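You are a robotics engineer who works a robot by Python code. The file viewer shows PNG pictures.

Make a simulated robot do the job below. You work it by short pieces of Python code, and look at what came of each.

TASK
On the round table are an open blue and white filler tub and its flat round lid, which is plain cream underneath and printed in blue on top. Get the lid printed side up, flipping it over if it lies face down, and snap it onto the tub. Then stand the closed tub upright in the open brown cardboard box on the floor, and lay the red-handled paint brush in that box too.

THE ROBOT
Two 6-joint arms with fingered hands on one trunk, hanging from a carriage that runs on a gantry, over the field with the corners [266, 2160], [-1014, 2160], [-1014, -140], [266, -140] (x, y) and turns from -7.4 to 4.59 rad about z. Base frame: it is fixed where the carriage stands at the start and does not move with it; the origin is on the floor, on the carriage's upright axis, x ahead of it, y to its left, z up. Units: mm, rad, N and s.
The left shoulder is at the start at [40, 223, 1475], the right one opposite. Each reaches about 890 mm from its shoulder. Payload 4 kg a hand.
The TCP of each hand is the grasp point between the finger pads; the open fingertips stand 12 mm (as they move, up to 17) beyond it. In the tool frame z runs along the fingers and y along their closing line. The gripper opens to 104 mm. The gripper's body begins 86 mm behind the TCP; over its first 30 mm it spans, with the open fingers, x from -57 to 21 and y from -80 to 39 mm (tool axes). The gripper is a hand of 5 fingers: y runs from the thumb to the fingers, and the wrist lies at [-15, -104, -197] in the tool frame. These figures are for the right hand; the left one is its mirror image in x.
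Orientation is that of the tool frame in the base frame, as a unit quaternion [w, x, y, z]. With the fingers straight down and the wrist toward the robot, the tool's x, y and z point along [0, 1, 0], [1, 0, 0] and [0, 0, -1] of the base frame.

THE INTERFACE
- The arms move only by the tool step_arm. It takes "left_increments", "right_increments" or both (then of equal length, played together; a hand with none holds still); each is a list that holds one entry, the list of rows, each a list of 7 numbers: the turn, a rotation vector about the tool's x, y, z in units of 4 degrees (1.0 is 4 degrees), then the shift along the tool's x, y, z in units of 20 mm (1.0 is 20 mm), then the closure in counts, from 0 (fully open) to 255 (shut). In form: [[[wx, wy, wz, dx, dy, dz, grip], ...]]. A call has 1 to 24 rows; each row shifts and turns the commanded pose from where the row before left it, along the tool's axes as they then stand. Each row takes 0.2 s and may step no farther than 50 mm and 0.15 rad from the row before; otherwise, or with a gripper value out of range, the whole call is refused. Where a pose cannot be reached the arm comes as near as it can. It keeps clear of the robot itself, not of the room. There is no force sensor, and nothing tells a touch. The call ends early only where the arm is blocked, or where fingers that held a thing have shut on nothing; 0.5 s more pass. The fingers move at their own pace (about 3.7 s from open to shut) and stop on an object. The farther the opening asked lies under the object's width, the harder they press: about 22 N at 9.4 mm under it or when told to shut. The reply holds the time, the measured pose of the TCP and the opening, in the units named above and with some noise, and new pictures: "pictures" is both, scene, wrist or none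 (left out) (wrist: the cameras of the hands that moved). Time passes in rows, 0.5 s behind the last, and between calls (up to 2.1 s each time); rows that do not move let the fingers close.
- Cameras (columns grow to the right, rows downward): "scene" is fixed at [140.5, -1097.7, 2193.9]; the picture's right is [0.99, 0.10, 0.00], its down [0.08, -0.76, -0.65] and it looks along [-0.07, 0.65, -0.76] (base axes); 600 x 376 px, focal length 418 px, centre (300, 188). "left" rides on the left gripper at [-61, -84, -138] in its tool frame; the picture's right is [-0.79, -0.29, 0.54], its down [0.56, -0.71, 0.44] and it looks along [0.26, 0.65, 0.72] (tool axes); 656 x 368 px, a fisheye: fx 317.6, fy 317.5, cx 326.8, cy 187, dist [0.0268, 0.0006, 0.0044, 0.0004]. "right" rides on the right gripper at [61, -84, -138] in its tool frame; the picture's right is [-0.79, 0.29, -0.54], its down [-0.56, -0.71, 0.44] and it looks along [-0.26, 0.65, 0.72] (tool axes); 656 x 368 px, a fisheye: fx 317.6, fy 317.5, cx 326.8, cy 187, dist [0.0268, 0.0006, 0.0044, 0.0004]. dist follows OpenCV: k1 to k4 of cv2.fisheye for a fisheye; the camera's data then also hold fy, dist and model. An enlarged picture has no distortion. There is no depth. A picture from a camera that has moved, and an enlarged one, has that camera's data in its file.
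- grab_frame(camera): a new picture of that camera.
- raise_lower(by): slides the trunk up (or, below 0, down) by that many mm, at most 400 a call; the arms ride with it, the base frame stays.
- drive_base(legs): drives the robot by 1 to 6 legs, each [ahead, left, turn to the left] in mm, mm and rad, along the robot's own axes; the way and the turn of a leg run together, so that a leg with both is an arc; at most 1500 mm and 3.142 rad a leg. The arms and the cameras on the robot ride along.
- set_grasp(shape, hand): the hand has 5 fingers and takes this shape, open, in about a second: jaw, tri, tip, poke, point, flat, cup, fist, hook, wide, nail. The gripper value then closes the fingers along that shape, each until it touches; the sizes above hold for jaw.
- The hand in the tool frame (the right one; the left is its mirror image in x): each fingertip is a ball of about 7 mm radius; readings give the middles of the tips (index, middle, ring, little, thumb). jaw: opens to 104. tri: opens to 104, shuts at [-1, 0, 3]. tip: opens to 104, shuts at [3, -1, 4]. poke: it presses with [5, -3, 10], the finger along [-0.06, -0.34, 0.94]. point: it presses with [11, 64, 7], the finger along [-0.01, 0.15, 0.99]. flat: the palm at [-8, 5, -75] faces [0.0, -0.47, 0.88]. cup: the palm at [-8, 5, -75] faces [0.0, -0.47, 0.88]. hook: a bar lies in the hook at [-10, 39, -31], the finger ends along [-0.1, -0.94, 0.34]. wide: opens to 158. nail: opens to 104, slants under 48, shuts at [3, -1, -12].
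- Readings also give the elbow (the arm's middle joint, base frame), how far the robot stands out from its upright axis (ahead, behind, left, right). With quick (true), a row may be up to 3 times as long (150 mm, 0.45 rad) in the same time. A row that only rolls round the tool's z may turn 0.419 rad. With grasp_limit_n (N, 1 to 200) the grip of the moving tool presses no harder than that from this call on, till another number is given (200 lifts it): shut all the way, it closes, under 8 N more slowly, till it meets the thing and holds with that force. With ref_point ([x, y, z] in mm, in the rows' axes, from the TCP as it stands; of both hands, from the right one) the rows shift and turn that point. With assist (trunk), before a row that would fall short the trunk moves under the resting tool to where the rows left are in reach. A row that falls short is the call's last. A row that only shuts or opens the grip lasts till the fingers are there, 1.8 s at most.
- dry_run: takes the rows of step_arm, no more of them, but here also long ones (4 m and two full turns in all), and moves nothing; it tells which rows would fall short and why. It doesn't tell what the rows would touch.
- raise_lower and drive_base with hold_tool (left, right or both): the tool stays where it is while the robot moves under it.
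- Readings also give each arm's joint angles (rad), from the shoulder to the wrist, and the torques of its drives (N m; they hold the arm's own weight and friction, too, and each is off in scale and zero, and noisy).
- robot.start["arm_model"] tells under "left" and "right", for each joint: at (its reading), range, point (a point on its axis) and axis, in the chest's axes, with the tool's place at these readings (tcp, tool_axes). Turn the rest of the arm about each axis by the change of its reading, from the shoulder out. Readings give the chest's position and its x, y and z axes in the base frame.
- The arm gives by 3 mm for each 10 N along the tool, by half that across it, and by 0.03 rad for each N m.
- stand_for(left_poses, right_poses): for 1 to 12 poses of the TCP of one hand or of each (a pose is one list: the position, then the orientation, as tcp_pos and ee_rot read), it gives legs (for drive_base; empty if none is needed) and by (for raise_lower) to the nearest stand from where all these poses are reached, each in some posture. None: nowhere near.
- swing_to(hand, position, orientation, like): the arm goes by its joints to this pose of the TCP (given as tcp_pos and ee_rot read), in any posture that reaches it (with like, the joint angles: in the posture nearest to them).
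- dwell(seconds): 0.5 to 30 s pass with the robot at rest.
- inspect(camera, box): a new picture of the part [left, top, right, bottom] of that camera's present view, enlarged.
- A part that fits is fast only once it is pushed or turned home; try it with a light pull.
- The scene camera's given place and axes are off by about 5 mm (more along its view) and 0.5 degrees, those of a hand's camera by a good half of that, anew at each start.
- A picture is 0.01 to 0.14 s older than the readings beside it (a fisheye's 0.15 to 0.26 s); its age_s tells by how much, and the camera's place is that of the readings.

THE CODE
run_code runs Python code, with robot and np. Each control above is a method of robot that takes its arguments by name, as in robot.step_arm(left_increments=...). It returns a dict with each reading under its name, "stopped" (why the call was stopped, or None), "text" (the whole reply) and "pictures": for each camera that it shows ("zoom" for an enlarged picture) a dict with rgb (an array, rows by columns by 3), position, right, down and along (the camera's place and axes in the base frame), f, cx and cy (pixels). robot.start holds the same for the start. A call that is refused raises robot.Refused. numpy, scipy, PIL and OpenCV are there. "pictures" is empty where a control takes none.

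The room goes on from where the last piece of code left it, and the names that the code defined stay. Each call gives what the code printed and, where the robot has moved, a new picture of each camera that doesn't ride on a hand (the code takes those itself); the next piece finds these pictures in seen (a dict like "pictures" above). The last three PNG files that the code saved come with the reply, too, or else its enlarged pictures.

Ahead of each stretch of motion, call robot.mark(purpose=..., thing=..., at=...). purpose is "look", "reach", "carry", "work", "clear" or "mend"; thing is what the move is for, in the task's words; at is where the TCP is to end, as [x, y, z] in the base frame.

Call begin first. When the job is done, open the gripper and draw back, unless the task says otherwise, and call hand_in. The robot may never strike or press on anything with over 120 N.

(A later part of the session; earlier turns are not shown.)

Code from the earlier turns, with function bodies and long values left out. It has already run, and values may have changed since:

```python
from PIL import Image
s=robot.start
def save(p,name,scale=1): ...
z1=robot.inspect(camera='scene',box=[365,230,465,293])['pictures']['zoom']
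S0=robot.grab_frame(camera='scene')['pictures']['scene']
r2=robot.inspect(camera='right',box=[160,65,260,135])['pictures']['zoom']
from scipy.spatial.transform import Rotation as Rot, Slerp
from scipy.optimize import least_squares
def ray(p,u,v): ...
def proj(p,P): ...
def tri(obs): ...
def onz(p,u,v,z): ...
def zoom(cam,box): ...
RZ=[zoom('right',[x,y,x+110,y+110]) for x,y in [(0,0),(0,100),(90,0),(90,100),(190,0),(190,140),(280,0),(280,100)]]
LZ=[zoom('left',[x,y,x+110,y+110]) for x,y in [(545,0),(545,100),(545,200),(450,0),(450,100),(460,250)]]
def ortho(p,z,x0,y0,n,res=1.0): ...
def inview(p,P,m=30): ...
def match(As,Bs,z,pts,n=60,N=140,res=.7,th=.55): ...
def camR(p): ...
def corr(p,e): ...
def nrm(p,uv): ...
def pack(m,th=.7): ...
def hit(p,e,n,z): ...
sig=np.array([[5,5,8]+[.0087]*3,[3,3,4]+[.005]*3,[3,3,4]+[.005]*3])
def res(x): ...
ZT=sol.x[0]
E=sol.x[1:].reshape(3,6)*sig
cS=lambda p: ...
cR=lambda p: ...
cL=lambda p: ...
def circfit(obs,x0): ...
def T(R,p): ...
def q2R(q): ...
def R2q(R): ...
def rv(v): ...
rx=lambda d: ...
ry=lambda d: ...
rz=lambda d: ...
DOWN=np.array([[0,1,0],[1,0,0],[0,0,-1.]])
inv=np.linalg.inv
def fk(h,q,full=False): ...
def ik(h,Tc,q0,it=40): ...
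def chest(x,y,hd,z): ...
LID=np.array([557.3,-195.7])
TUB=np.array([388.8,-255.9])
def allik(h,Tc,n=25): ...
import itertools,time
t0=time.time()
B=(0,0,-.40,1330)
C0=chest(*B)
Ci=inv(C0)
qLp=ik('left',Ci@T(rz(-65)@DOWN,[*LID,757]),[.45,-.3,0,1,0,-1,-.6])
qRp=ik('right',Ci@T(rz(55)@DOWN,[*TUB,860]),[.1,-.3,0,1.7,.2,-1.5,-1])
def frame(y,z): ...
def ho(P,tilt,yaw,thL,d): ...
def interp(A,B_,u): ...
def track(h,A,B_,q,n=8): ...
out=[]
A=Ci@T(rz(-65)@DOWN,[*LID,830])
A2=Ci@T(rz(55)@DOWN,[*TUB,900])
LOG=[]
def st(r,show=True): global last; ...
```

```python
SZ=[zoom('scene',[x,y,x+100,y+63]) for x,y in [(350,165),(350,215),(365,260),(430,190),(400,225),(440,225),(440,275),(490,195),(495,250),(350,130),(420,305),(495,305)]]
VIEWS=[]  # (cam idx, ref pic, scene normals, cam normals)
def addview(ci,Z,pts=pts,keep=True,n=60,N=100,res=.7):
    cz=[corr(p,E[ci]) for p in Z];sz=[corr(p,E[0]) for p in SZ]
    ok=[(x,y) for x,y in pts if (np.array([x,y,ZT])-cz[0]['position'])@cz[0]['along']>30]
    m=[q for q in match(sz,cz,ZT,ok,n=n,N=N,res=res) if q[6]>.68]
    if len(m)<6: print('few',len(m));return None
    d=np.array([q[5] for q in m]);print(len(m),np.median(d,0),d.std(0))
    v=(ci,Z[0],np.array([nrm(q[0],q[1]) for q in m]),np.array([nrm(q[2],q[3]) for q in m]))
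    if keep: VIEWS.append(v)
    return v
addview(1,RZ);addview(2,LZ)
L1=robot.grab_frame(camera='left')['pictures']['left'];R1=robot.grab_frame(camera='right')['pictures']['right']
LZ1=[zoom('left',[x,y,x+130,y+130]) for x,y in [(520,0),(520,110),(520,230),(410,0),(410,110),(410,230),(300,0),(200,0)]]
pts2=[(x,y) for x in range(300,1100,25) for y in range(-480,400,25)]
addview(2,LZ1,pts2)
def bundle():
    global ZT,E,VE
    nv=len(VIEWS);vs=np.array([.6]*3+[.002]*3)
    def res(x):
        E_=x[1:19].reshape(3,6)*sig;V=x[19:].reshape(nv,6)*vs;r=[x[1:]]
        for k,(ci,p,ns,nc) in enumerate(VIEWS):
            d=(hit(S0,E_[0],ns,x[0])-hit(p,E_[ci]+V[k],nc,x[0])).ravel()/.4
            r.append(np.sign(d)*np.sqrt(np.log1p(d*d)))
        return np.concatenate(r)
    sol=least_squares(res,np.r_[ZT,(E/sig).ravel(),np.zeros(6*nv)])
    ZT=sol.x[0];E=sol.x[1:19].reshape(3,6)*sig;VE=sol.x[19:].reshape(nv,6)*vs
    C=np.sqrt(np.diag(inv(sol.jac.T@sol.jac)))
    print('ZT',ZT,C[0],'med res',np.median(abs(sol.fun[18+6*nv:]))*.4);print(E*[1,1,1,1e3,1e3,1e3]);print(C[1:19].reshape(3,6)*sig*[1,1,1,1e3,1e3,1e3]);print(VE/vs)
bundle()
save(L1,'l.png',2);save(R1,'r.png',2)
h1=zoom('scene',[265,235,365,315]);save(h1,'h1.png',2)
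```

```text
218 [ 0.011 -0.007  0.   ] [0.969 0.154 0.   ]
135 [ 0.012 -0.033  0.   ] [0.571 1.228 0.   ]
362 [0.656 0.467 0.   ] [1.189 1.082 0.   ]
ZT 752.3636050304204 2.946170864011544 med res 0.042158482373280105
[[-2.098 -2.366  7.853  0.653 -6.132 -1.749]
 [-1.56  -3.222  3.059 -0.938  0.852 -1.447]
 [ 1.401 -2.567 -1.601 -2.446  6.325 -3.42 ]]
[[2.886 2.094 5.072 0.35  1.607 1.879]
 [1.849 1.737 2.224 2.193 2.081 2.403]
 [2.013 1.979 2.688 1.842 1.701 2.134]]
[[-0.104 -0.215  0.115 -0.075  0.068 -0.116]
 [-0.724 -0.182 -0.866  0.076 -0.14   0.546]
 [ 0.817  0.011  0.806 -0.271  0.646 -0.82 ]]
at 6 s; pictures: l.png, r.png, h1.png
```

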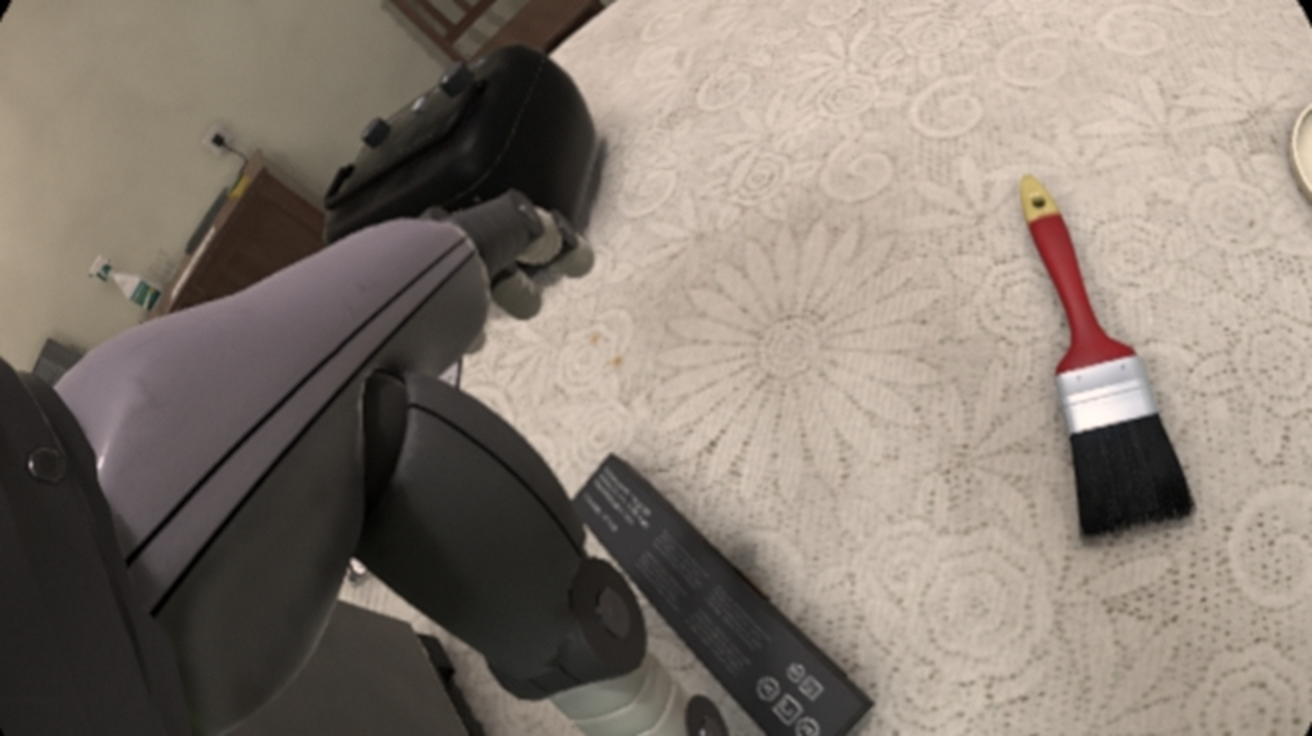

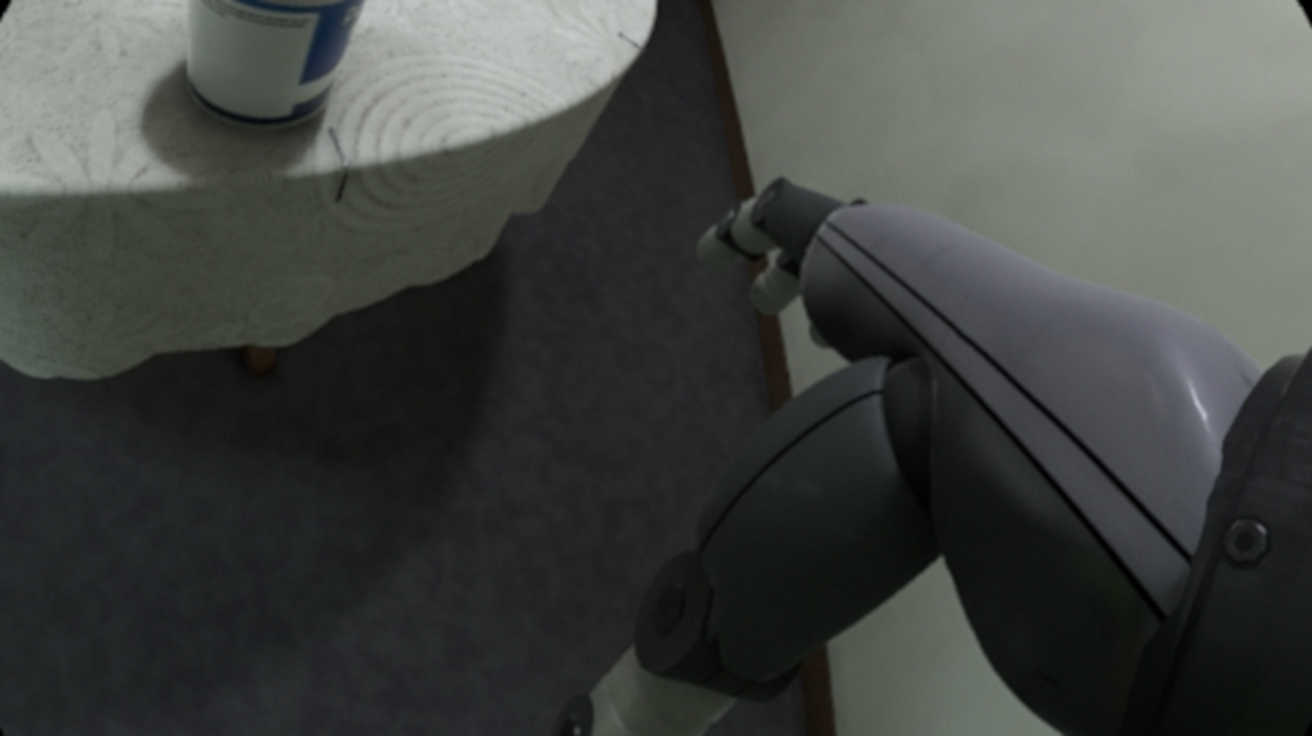

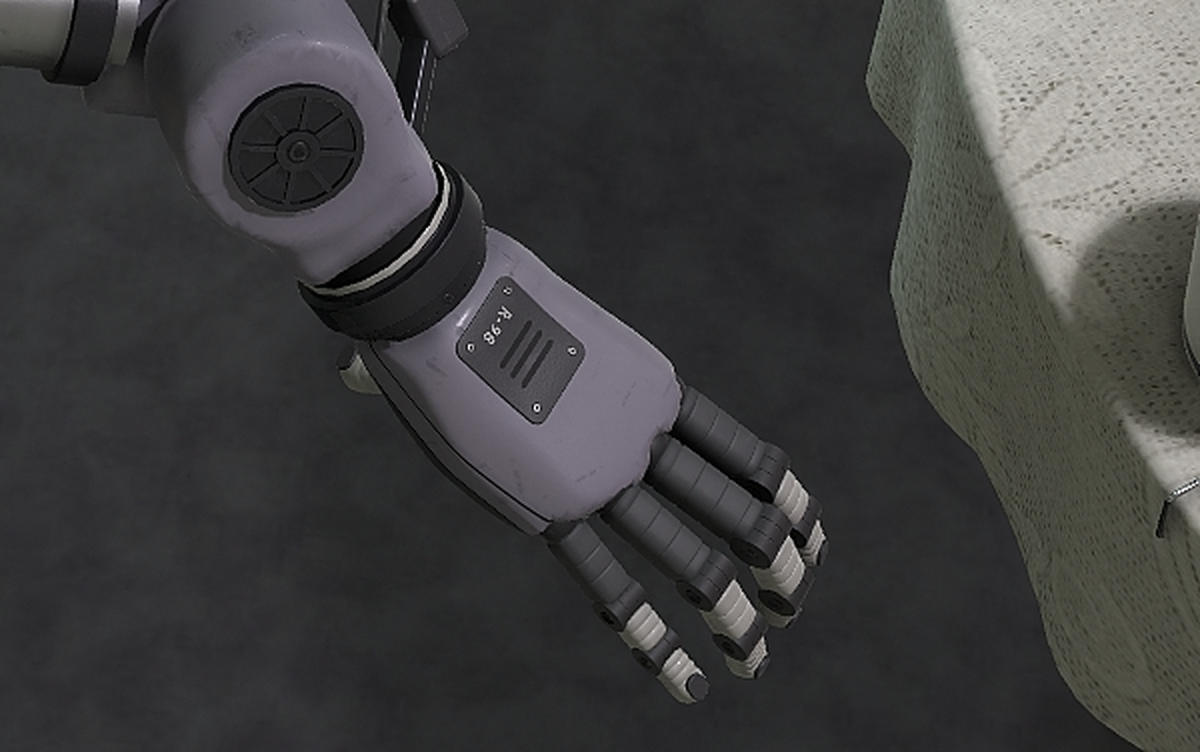

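```python
def pose(h,r=None):
    r=r or last;return T(q2R(r[h+'_ee_rot']),r[h+'_tcp_pos'])
def chestT(r=None):
    r=r or last
    return chest(r['chest position'][0],r['chest position'][1],r['robot x, y, heading'][2],r['chest position'][2])
CMD={h:pose(h) for h in('left','right')};GR={'left':0,'right':0}
def rows_of(A,Ts,gs):
    out=[]
    for M,g in zip(Ts,gs):
        D=inv(A)@M;A=M
        out.append([*map(float,np.degrees(Rot.from_matrix(D[:3,:3]).as_rotvec())/4),*map(float,D[:3,3]/20),float(g)])
    return out
def ease(n):
    v=np.minimum(np.minimum(np.arange(1,n+1),np.arange(n,0,-1))/3,1.);return np.cumsum(v)/v.sum()
def nrows(A,B_,v,w):
    d=np.linalg.norm(A[:3,3]-B_[:3,3]);a=Rot.from_matrix(A[:3,:3].T@B_[:3,:3]).magnitude()
    n=1
    while np.diff(np.r_[0,ease(n)]).max()*max(d/v,a/w)>1: n+=1
    return n
def line(A,B_,v=40,w=.13,n=None):
    return [interp(A,B_,u) for u in ease(n or nrows(A,B_,v,w))]
def check(h,Ts,C=None,q=None):
    Ci=inv(chestT() if C is None else C);q=last[h+'_joint angles'] if q is None else q;mg=9;em=0
    for M in Ts:
        q,e,m=ik(h,Ci@M,q);mg=min(mg,m);em=max(em,e)
    print(h,'rows',len(Ts),'margin',round(mg,3),'err',round(em,4),q);return q
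def play(paths,grips={},dry=False,show=True,**kw):
    n=max(len(p) for p in paths.values());a={};gg={}
    for h,p in paths.items():
        p=list(p)+[p[-1]]*(n-len(p));g=grips.get(h,GR[h]);g=[g]*n if np.isscalar(g) else list(g)+[g[-1]]*(n-len(g))
        a[h+'_increments']=[rows_of(CMD[h],p,g)];gg[h]=g[-1]
    if dry: r=robot.dry_run(**a);print(r['text']);return r
    r=st(robot.step_arm(**a,**kw),False)
    for h,p in paths.items():
        CMD[h]=p[-1].copy();GR[h]=gg[h];M=pose(h)
        if show: print(h,'pos',M[:3,3],'err',M[:3,3]-CMD[h][:3,3],'rot err deg',np.degrees(Rot.from_matrix(M[:3,:3]@CMD[h][:3,:3].T).as_rotvec()),'open',r[h+'_opening'],'\n tips',r[h+'_fingertips'],'\n q',r[h+'_joint angles'],'tau',r[h+'_joint torques'])
    print('stopped',r['stopped'],'t',r['time_s'],'chest',r['chest position'],[k+': '+str(r[k]) for k in r if k not in s])
    return r
def lidfit(): return circfit([(cS(z1),[(775,213),(633,335),(994,393),(850,521),(700,232),(900,250),(950,484),(700,460)]),(corr(r2,E[1]+VE[0]),[(590,383),(308,590),(1111,800),(930,1007),(440,850),(400,428),(900,486),(1040,620)])],[570,-210,750,52])
print(lidfit())
LID=lidfit()[0][:2]
RL=rz(-65)@DOWN
p=line(CMD['left'],T(RL,[*LID,795]));check('left',p)
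r=play({'left':p},{'left':42},dry=True)
```

```text
(array([ 557.544, -194.73 ,  761.814,   57.557]), np.float64(0.8497323576039477))
left rows 13 margin 0.101 err 0.0001 [ 0.467 -0.301  0.     0.983  0.14  -0.947 -0.719]
left hand would fall short: row 11, 12, 13 (row 11: the arm would meet the robot's body; short by 12.0 mm and 0.017 rad; another posture of the arm reaches the last pose; with assist the robot looks for a place from which the rows are in reach)
left fingertips at the last pose, as now bent (base frame): [[582.0, -278.0, 811.0], [604.0, -268.0, 810.0], [626.0, -257.0, 814.0], [646.0, -238.0, 831.0], [523.0, -118.0, 809.0]]
at 6 s; pictures: scene
```

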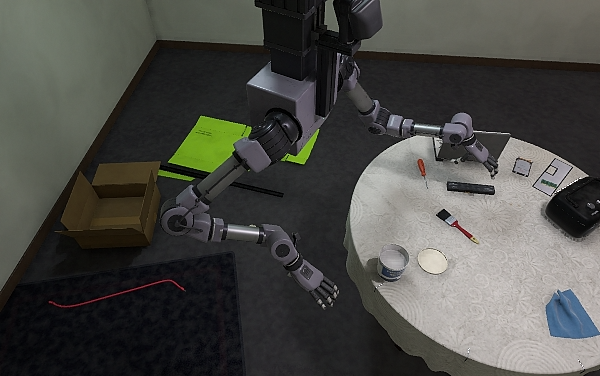

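```python
for k in (9,10,11): check('left',p[:k])
for yaw in (-75,-85,-95,-105):
    RL=rz(yaw)@DOWN
    p=line(CMD['left'],T(RL,[*LID,795]))+[T(RL,[*LID,757])];print(yaw);check('left',p);play({'left':p},{'left':42},dry=True)
for yaw in (50,60,70,80):
    RR=rz(yaw)@DOWN
    p=line(CMD['right'],T(RR,[*TUB,890]))+[T(RR,[*TUB,850])];print(yaw);check('right',p);play({'right':p},dry=True)
```

```text
left rows 9 margin 0.245 err 0.0 [ 0.376 -0.156  0.     1.262  0.18  -1.077 -0.559]
left rows 10 margin 0.192 err 0.0 [ 0.398 -0.21   0.     1.188  0.162 -1.042 -0.616]
left rows 11 margin 0.143 err 0.0001 [ 0.427 -0.258  0.     1.096  0.148 -1.    -0.67 ]
-75
left rows 14 margin 0.132 err 0.0001 [ 0.591 -0.247  0.     0.691  0.333 -0.861 -0.979]
every row is in reach
left fingertips at the last pose, as now bent (base frame): [[568.0, -280.0, 773.0], [591.0, -275.0, 772.0], [614.0, -268.0, 776.0], [637.0, -252.0, 793.0], [537.0, -112.0, 771.0]]
-85
left rows 14 margin 0.16 err 0.0001 [ 0.7   -0.22   0.     0.518  0.459 -0.896 -1.201]
every row is in reach
left fingertips at the last pose, as now bent (base frame): [[552.0, -281.0, 773.0], [576.0, -279.0, 772.0], [600.0, -276.0, 776.0], [625.0, -265.0, 793.0], [551.0, -110.0, 771.0]]
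-95
left rows 14 margin 0.032 err 0.0298 [ 0.946 -0.195  0.     0.066  0.632 -0.81  -1.501]
left hand would fall short: row 14 (row 14: the arm is stretched; short by 10.0 mm and 0.0 rad; the last pose is in reach with the trunk moved by -100.0 mm; with assist the robot looks for a place from which the rows are in reach)
left fingertips at the last pose, as now bent (base frame): [[538.0, -278.0, 773.0], [562.0, -281.0, 772.0], [586.0, -282.0, 776.0], [612.0, -275.0, 793.0], [566.0, -110.0, 771.0]]
-105
left rows 14 margin 0.024 err 0.0907 [ 0.964 -0.185  0.     0.059  0.614 -0.919 -1.614]
left hand would fall short: row 14 (row 14: the arm is stretched; short by 37.0 mm and 0.0 rad; the last pose is in reach with the trunk moved by -150.0 mm; with assist the robot looks for a place from which the rows are in reach)
left fingertips at the last pose, as now bent (base frame): [[523.0, -273.0, 773.0], [546.0, -280.0, 772.0], [570.0, -285.0, 776.0], [597.0, -283.0, 793.0], [581.0, -112.0, 771.0]]
50
right rows 13 margin 0.124 err 0.0001 [ 0.17  -0.251  0.     1.657  0.362 -1.613 -1.201]
right hand would fall short: row 10, 11, 12 (row 10: the arm would meet the robot's body; short by 16.0 mm and 0.052 rad; another posture of the arm reaches the last pose; with assist the robot looks for a place from which the rows are in reach)
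right fingertips at the last pose, as now bent (base frame): [[433.0, -182.0, 866.0], [452.0, -197.0, 865.0], [470.0, -212.0, 869.0], [484.0, -237.0, 886.0], [335.0, -321.0, 863.0]]
60
right rows 15 margin 0.137 err 0.0001 [ 0.223 -0.232  0.     1.597  0.414 -1.7   -1.329]
right hand would fall short: row 12, 13, 14 (row 12: the arm would meet the robot's body; short by 7.0 mm and 0.035 rad; another posture of the arm reaches the last pose; with assist the robot looks for a place from which the rows are in reach)
right fingertips at the last pose, as now bent (base frame): [[420.0, -176.0, 867.0], [441.0, -187.0, 866.0], [462.0, -199.0, 870.0], [479.0, -221.0, 887.0], [347.0, -329.0, 864.0]]
70
right rows 16 margin 0.116 err 0.0001 [ 0.276 -0.222  0.     1.527  0.443 -1.782 -1.461]
right hand would fall short: row 14, 15 (row 14: the arm would meet the robot's body; short by 17.0 mm and 0.087 rad; another posture of the arm reaches the last pose; with assist the robot looks for a place from which the rows are in reach)
right fingertips at the last pose, as now bent (base frame): [[405.0, -172.0, 867.0], [428.0, -179.0, 866.0], [451.0, -187.0, 870.0], [472.0, -206.0, 887.0], [361.0, -335.0, 864.0]]
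80
right rows 17 margin 0.038 err 0.0001 [ 0.331 -0.221  0.     1.449  0.449 -1.859 -1.6  ]
right hand would fall short: row 15, 16 (row 15: the arm would meet the robot's body; short by 15.0 mm and 0.087 rad; another posture of the arm reaches the last pose; with assist the robot looks for a place from which the rows are in reach)
right fingertips at the last pose, as now bent (base frame): [[390.0, -170.0, 867.0], [414.0, -174.0, 866.0], [438.0, -178.0, 870.0], [462.0, -192.0, 887.0], [375.0, -339.0, 864.0]]
at 6 s; pictures: scene
```

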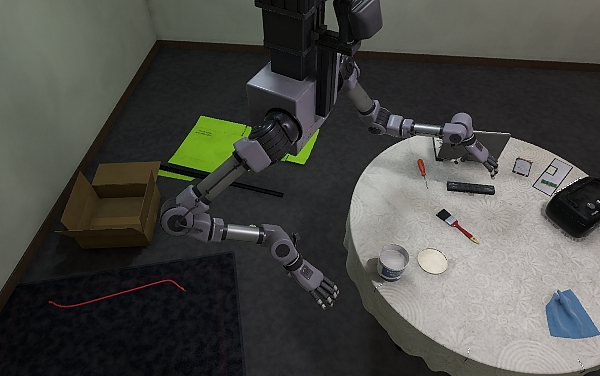

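```python
RL=rz(-77)@DOWN
robot.mark(purpose='reach',thing='lid',at=[557,-195,760])
p=line(CMD['left'],T(RL,[*LID,790]));check('left',p)
r=play({'left':p},{'left':42})
L2=robot.grab_frame(camera='left')['pictures']['left'];save(L2,'l.png',2)
LZ2=[zoom('left',[x,y,x+150,y+150]) for x,y in [(500,0),(500,110),(500,215),(380,0),(380,110),(380,215),(270,0),(170,0)]]
pts3=[(x,y) for x in range(300,900,20) for y in range(-520,100,20)]
addview(2,LZ2,pts3);bundle()
h1=zoom('scene',[380,200,490,290]);save(h1,'h1.png',2)
```

```text
left rows 13 margin 0.141 err 0.0001 [ 0.54  -0.261  0.     0.884  0.295 -1.015 -0.96 ]
left pos [ 558.3 -194.   790.8] err [0.756 0.73  0.8  ] rot err deg [ 0.241 -0.088  0.085] open 131.5 
 tips [[-12.5, 71.3, -6.2], [9.5, 73.0, -5.0], [33.2, 72.0, -7.7], [57.5, 67.4, -28.1], [0.3, -72.0, -4.3]] 
 q [0.539, -0.26, 0.0, 0.894, 0.291, -1.021, -0.953] tau [18.64, -4.06, -0.4, 6.36, -0.28, 0.36, 0.43]
stopped None t 8.7 chest [0.5, -0.8, 1356.5] ["left joints allow a turn about the tool's z of: [0.349, 0.0]"]
101 [ 0.176 -4.218  0.   ] [1.21  1.078 0.   ]
ZT 753.6572296997394 2.601534995744504 med res 0.04090306241152683
[[-3.281 -1.515  8.246  0.703 -6.807 -2.534]
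 [-0.586 -1.299  1.668 -0.463  0.451 -2.081]
 [ 3.604 -2.329 -4.744 -3.304  5.958 -4.376]]
[[2.827 1.856 4.252 0.346 1.514 1.768]
 [1.599 1.505 1.929 2.158 2.057 2.347]
 [1.432 1.367 1.99  1.649 1.492 1.95 ]]
[[-0.039 -0.087  0.062 -0.037  0.036 -0.166]
 [-0.728  0.604 -0.83   0.206 -0.155  0.681]
 [ 1.08  -1.073  1.459 -0.117  0.615 -0.708]
 [-0.112  0.314 -0.807 -0.353  0.017 -0.323]]
at 9 s; pictures: scene, l.png, h1.png
```

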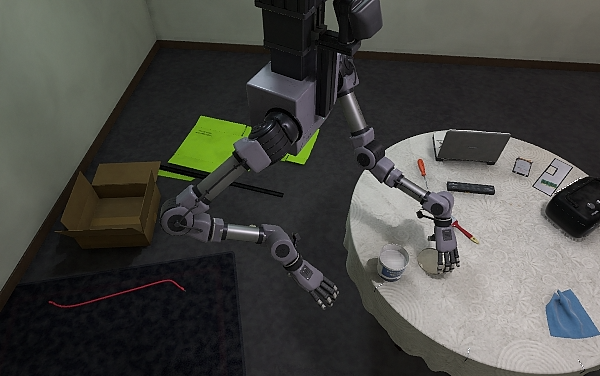

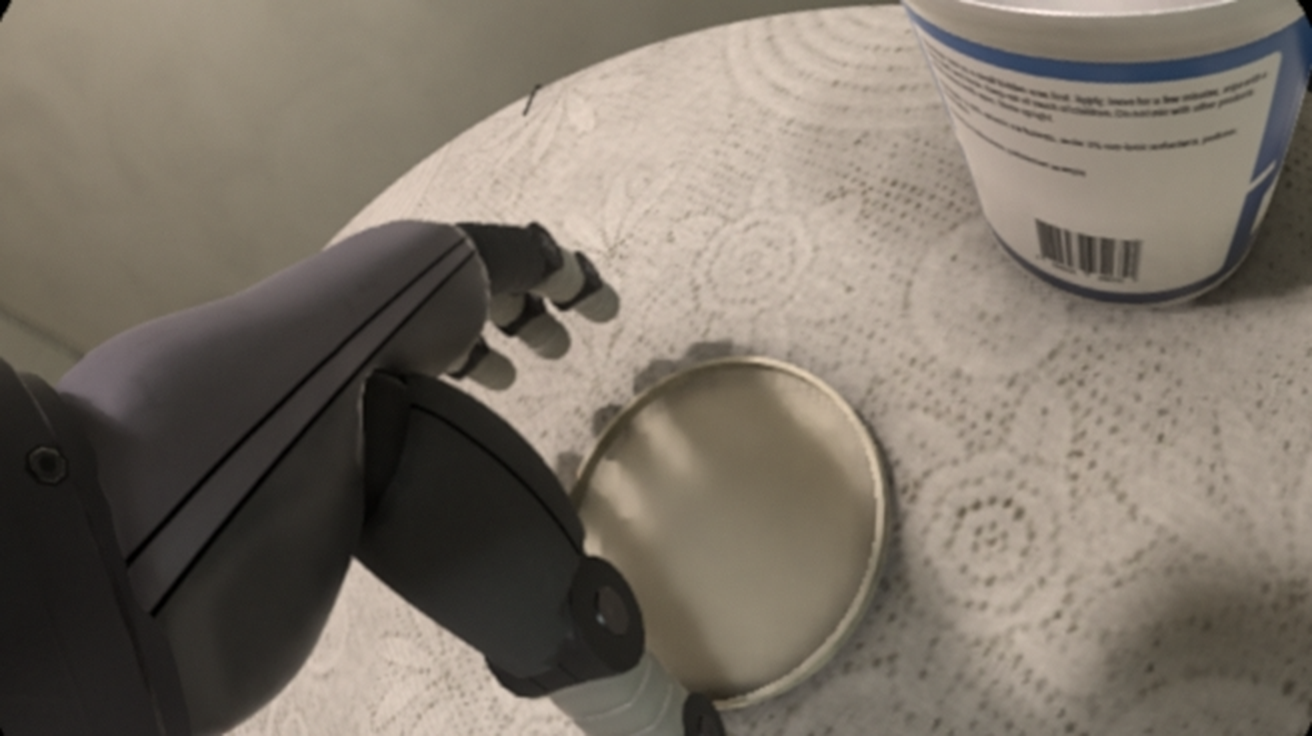

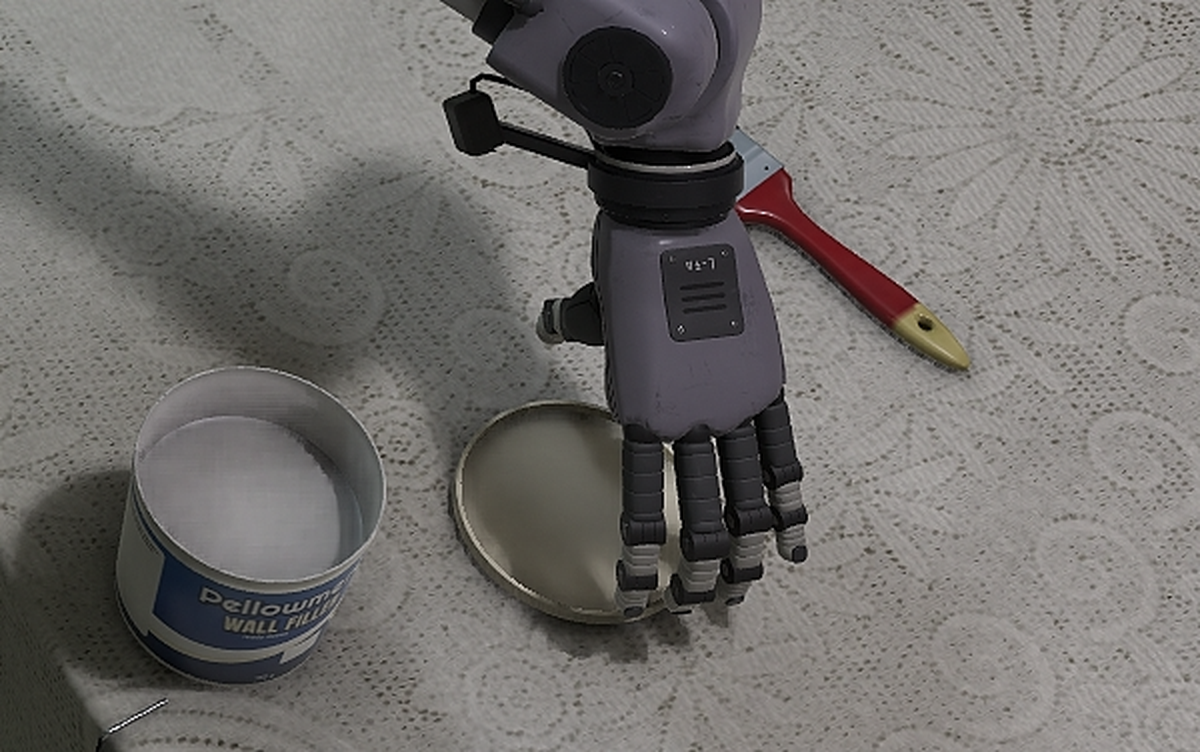

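```python
from PIL import ImageDraw
def tipsW(h,r=None):
    r=r or last;M=pose(h,r);return np.array(r[h+'_fingertips'])@M[:3,:3].T+M[:3,3]
def circ(c,rad,R=np.eye(3),n=72):
    a=np.linspace(0,2*np.pi,n,endpoint=False);return np.array(c)+np.stack([rad*np.cos(a),rad*np.sin(a),0*a],1)@R.T
def over(p,name,balls=[],pts=[],sc=2):
    im=Image.fromarray(p['rgb']);im=im.resize((im.width*sc,im.height*sc),Image.LANCZOS);d=ImageDraw.Draw(im)
    for b in balls:
        z=b-p['position'];R=frame([1,.3,.2],z)
        for u,v in proj(p,np.r_[circ(b,7,R,24),[b]])*sc: d.ellipse([u-1.5,v-1.5,u+1.5,v+1.5],fill='red')
    for P,c in zip(pts,['lime','cyan','yellow','magenta']*3):
        for u,v in proj(p,P)*sc: d.ellipse([u-1.5,v-1.5,u+1.5,v+1.5],fill=c)
    im.save(name)
lf=lidfit()[0];print(lf)
a1=zoom('left',[215,100,325,210]);a2=zoom('left',[270,165,460,365])
over(cL(a1),'a1.png',tipsW('left'));over(corr(a2,E[2]+VE[3]),'a2.png',tipsW('left'),[circ(lf[:3],lf[3])])
a3=zoom('scene',[415,220,475,285]);over(cS(a3),'a3.png',tipsW('left'),[circ(lf[:3],lf[3])])
```

```text
[ 554.854 -196.045  763.093   57.474]
at 9 s; pictures: a1.png, a2.png, a3.png
```

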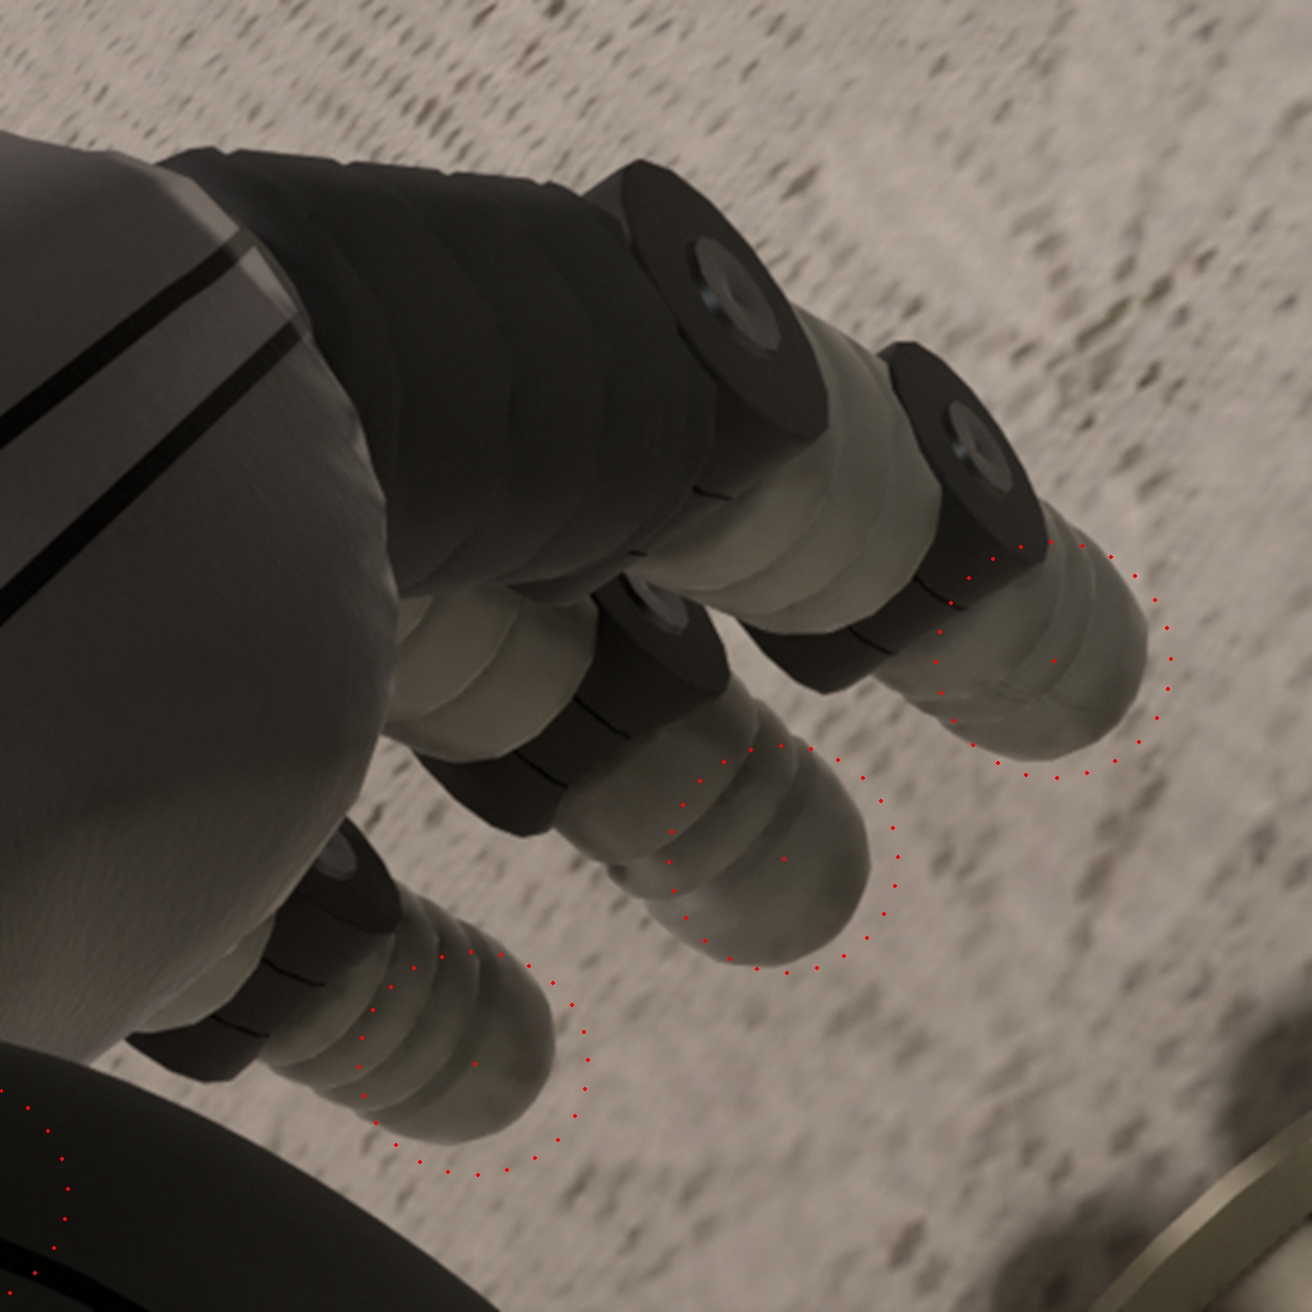

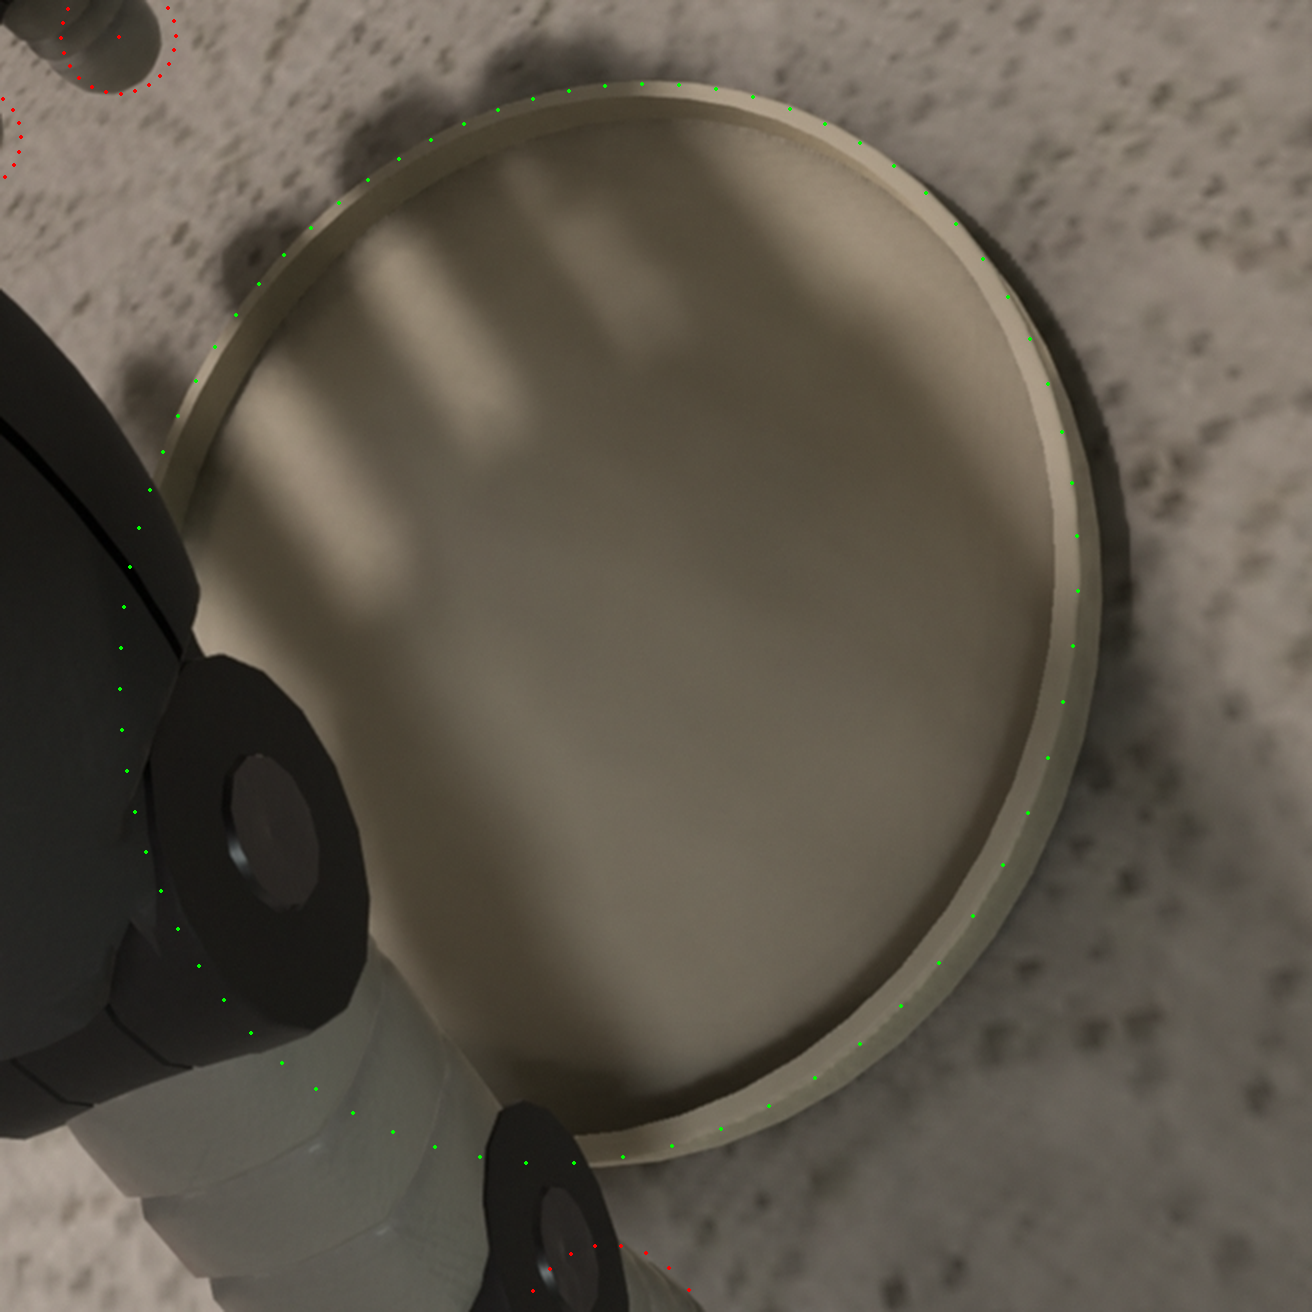

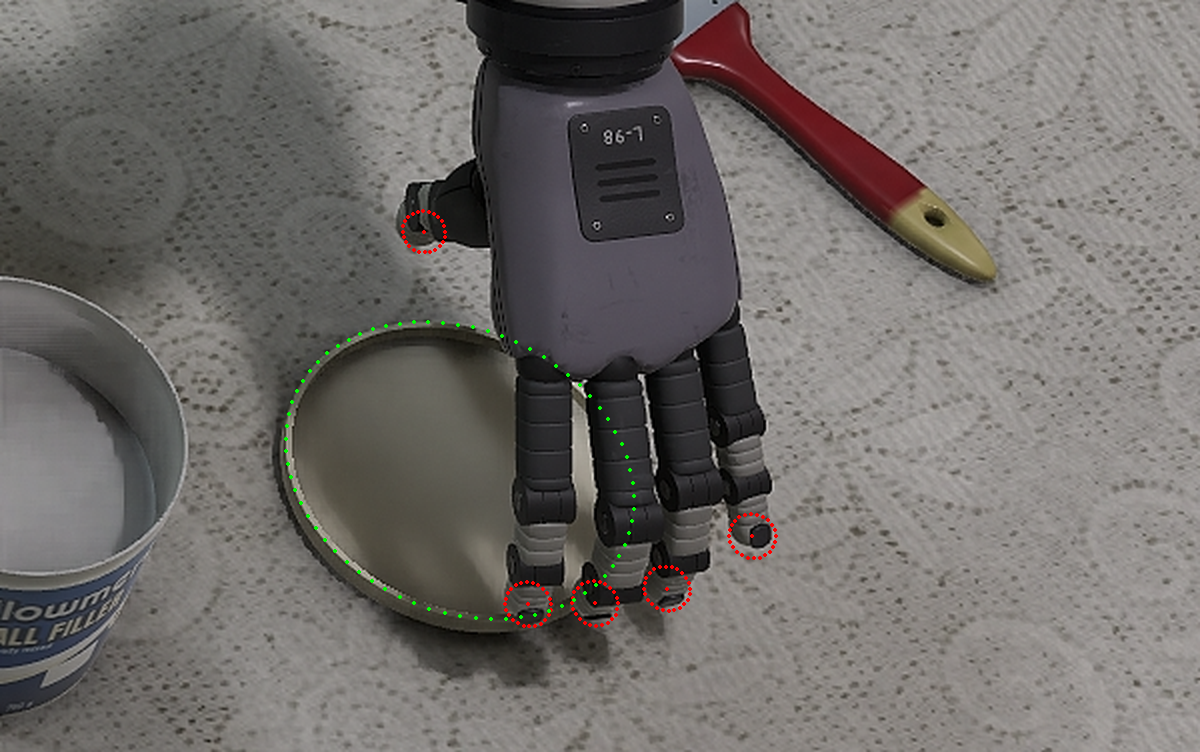

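```python
PTS=[] # (cam idx, pic, u,v, world point, sigma)
tw=tipsW('left')
for k,(u,v) in enumerate([(1033,647),(760,853),(445,1033)]): PTS.append((2,a1,u/2,v/2,tw[k],.9))
PTS.append((0,a3,420/2,226/2,tw[4],1.2));PTS.append((0,a3,751/2,533/2,tw[3],1.2))
def bundle():
    global ZT,E,VE
    nv=len(VIEWS);vs=np.array([.6]*3+[.002]*3)
    def res(x):
        E_=x[1:19].reshape(3,6)*sig;V=x[19:].reshape(nv,6)*vs;r=[x[1:]]
        for k,(ci,p,ns,nc) in enumerate(VIEWS):
            d=(hit(S0,E_[0],ns,x[0])-hit(p,E_[ci]+V[k],nc,x[0])).ravel()/.4
            r.append(np.sign(d)*np.sqrt(np.log1p(d*d)))
        for ci,p,u,v,X,sg in PTS:
            o,d=ray(corr(p,E_[ci]),u,v);r.append(np.cross(X-o,d)/sg)
        return np.concatenate(r)
    sol=least_squares(res,np.r_[ZT,(E/sig).ravel(),np.zeros(6*nv)])
    ZT=sol.x[0];E=sol.x[1:19].reshape(3,6)*sig;VE=sol.x[19:].reshape(nv,6)*vs
    C=np.sqrt(np.diag(inv(sol.jac.T@sol.jac)))
    print('ZT',ZT,C[0],'med res',np.median(abs(sol.fun[18+6*nv:]))*.4);print(E*[1,1,1,1e3,1e3,1e3]);print(C[1:19].reshape(3,6)*sig*[1,1,1,1e3,1e3,1e3]);print(VE/vs)
bundle();lf=lidfit()[0];print(lf);LID=lf[:2]
p=line(CMD['left'],T(RL,[LID[0]-.5,LID[1]-.5,ZT+5.5]),v=12);check('left',p)
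r=play({'left':p},{'left':52})
a1=zoom('left',[215,110,425,368]);over(cL(a1),'a1.png',tipsW('left'),[circ(lf[:3],lf[3])])
a2=zoom('left',[230,120,330,220]);over(cL(a2),'a2.png',tipsW('left'),[circ(lf[:3],lf[3])])
a3=zoom('scene',[410,230,465,285]);over(cS(a3),'a3.png',[],[])
```

```text
ZT 751.2466135010359 0.9205038699907719 med res 0.041334739181280965
[[-2.694  0.18   8.463  0.679 -7.084 -2.848]
 [-1.206 -0.442  3.508 -0.27   0.304 -2.344]
 [ 4.554 -1.495 -2.841 -3.575  6.041 -4.705]]
[[1.605 0.987 2.372 0.345 0.846 0.968]
 [0.949 0.839 1.031 1.955 1.926 2.017]
 [0.478 0.47  0.848 1.196 1.199 1.402]]
[[-0.08  -0.029  0.132 -0.022  0.024 -0.187]
 [-0.789  0.464 -1.007  0.237 -0.291  0.684]
 [ 0.93  -1.226  1.53  -0.093  0.475 -0.699]
 [-0.422  0.588 -0.691 -0.363 -0.14  -0.305]]
[ 555.501 -196.286  760.69    57.518]
left rows 4 margin 0.143 err 0.0001 [ 0.602 -0.246  0.     0.673  0.351 -0.872 -1.018]
left pos [ 556.1 -196.6  757. ] err [1.099 0.186 0.253] rot err deg [-0.     0.     0.212] open 124.0 
 tips [[-12.2, 70.0, -3.2], [9.2, 70.3, -1.7], [32.2, 69.7, -5.9], [57.0, 64.8, -24.8], [0.2, -70.2, -4.2]] 
 q [0.604, -0.244, 0.0, 0.674, 0.347, -0.873, -1.012] tau [19.06, -4.64, -0.35, 6.7, -0.42, 0.22, 0.43]
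stopped None t 9.9 chest [0.5, -0.8, 1356.5] ["left joints allow a turn about the tool's z of: [0.175, -0.175]"]
at 10 s; pictures: scene, a1.png, a2.png, a3.png
```

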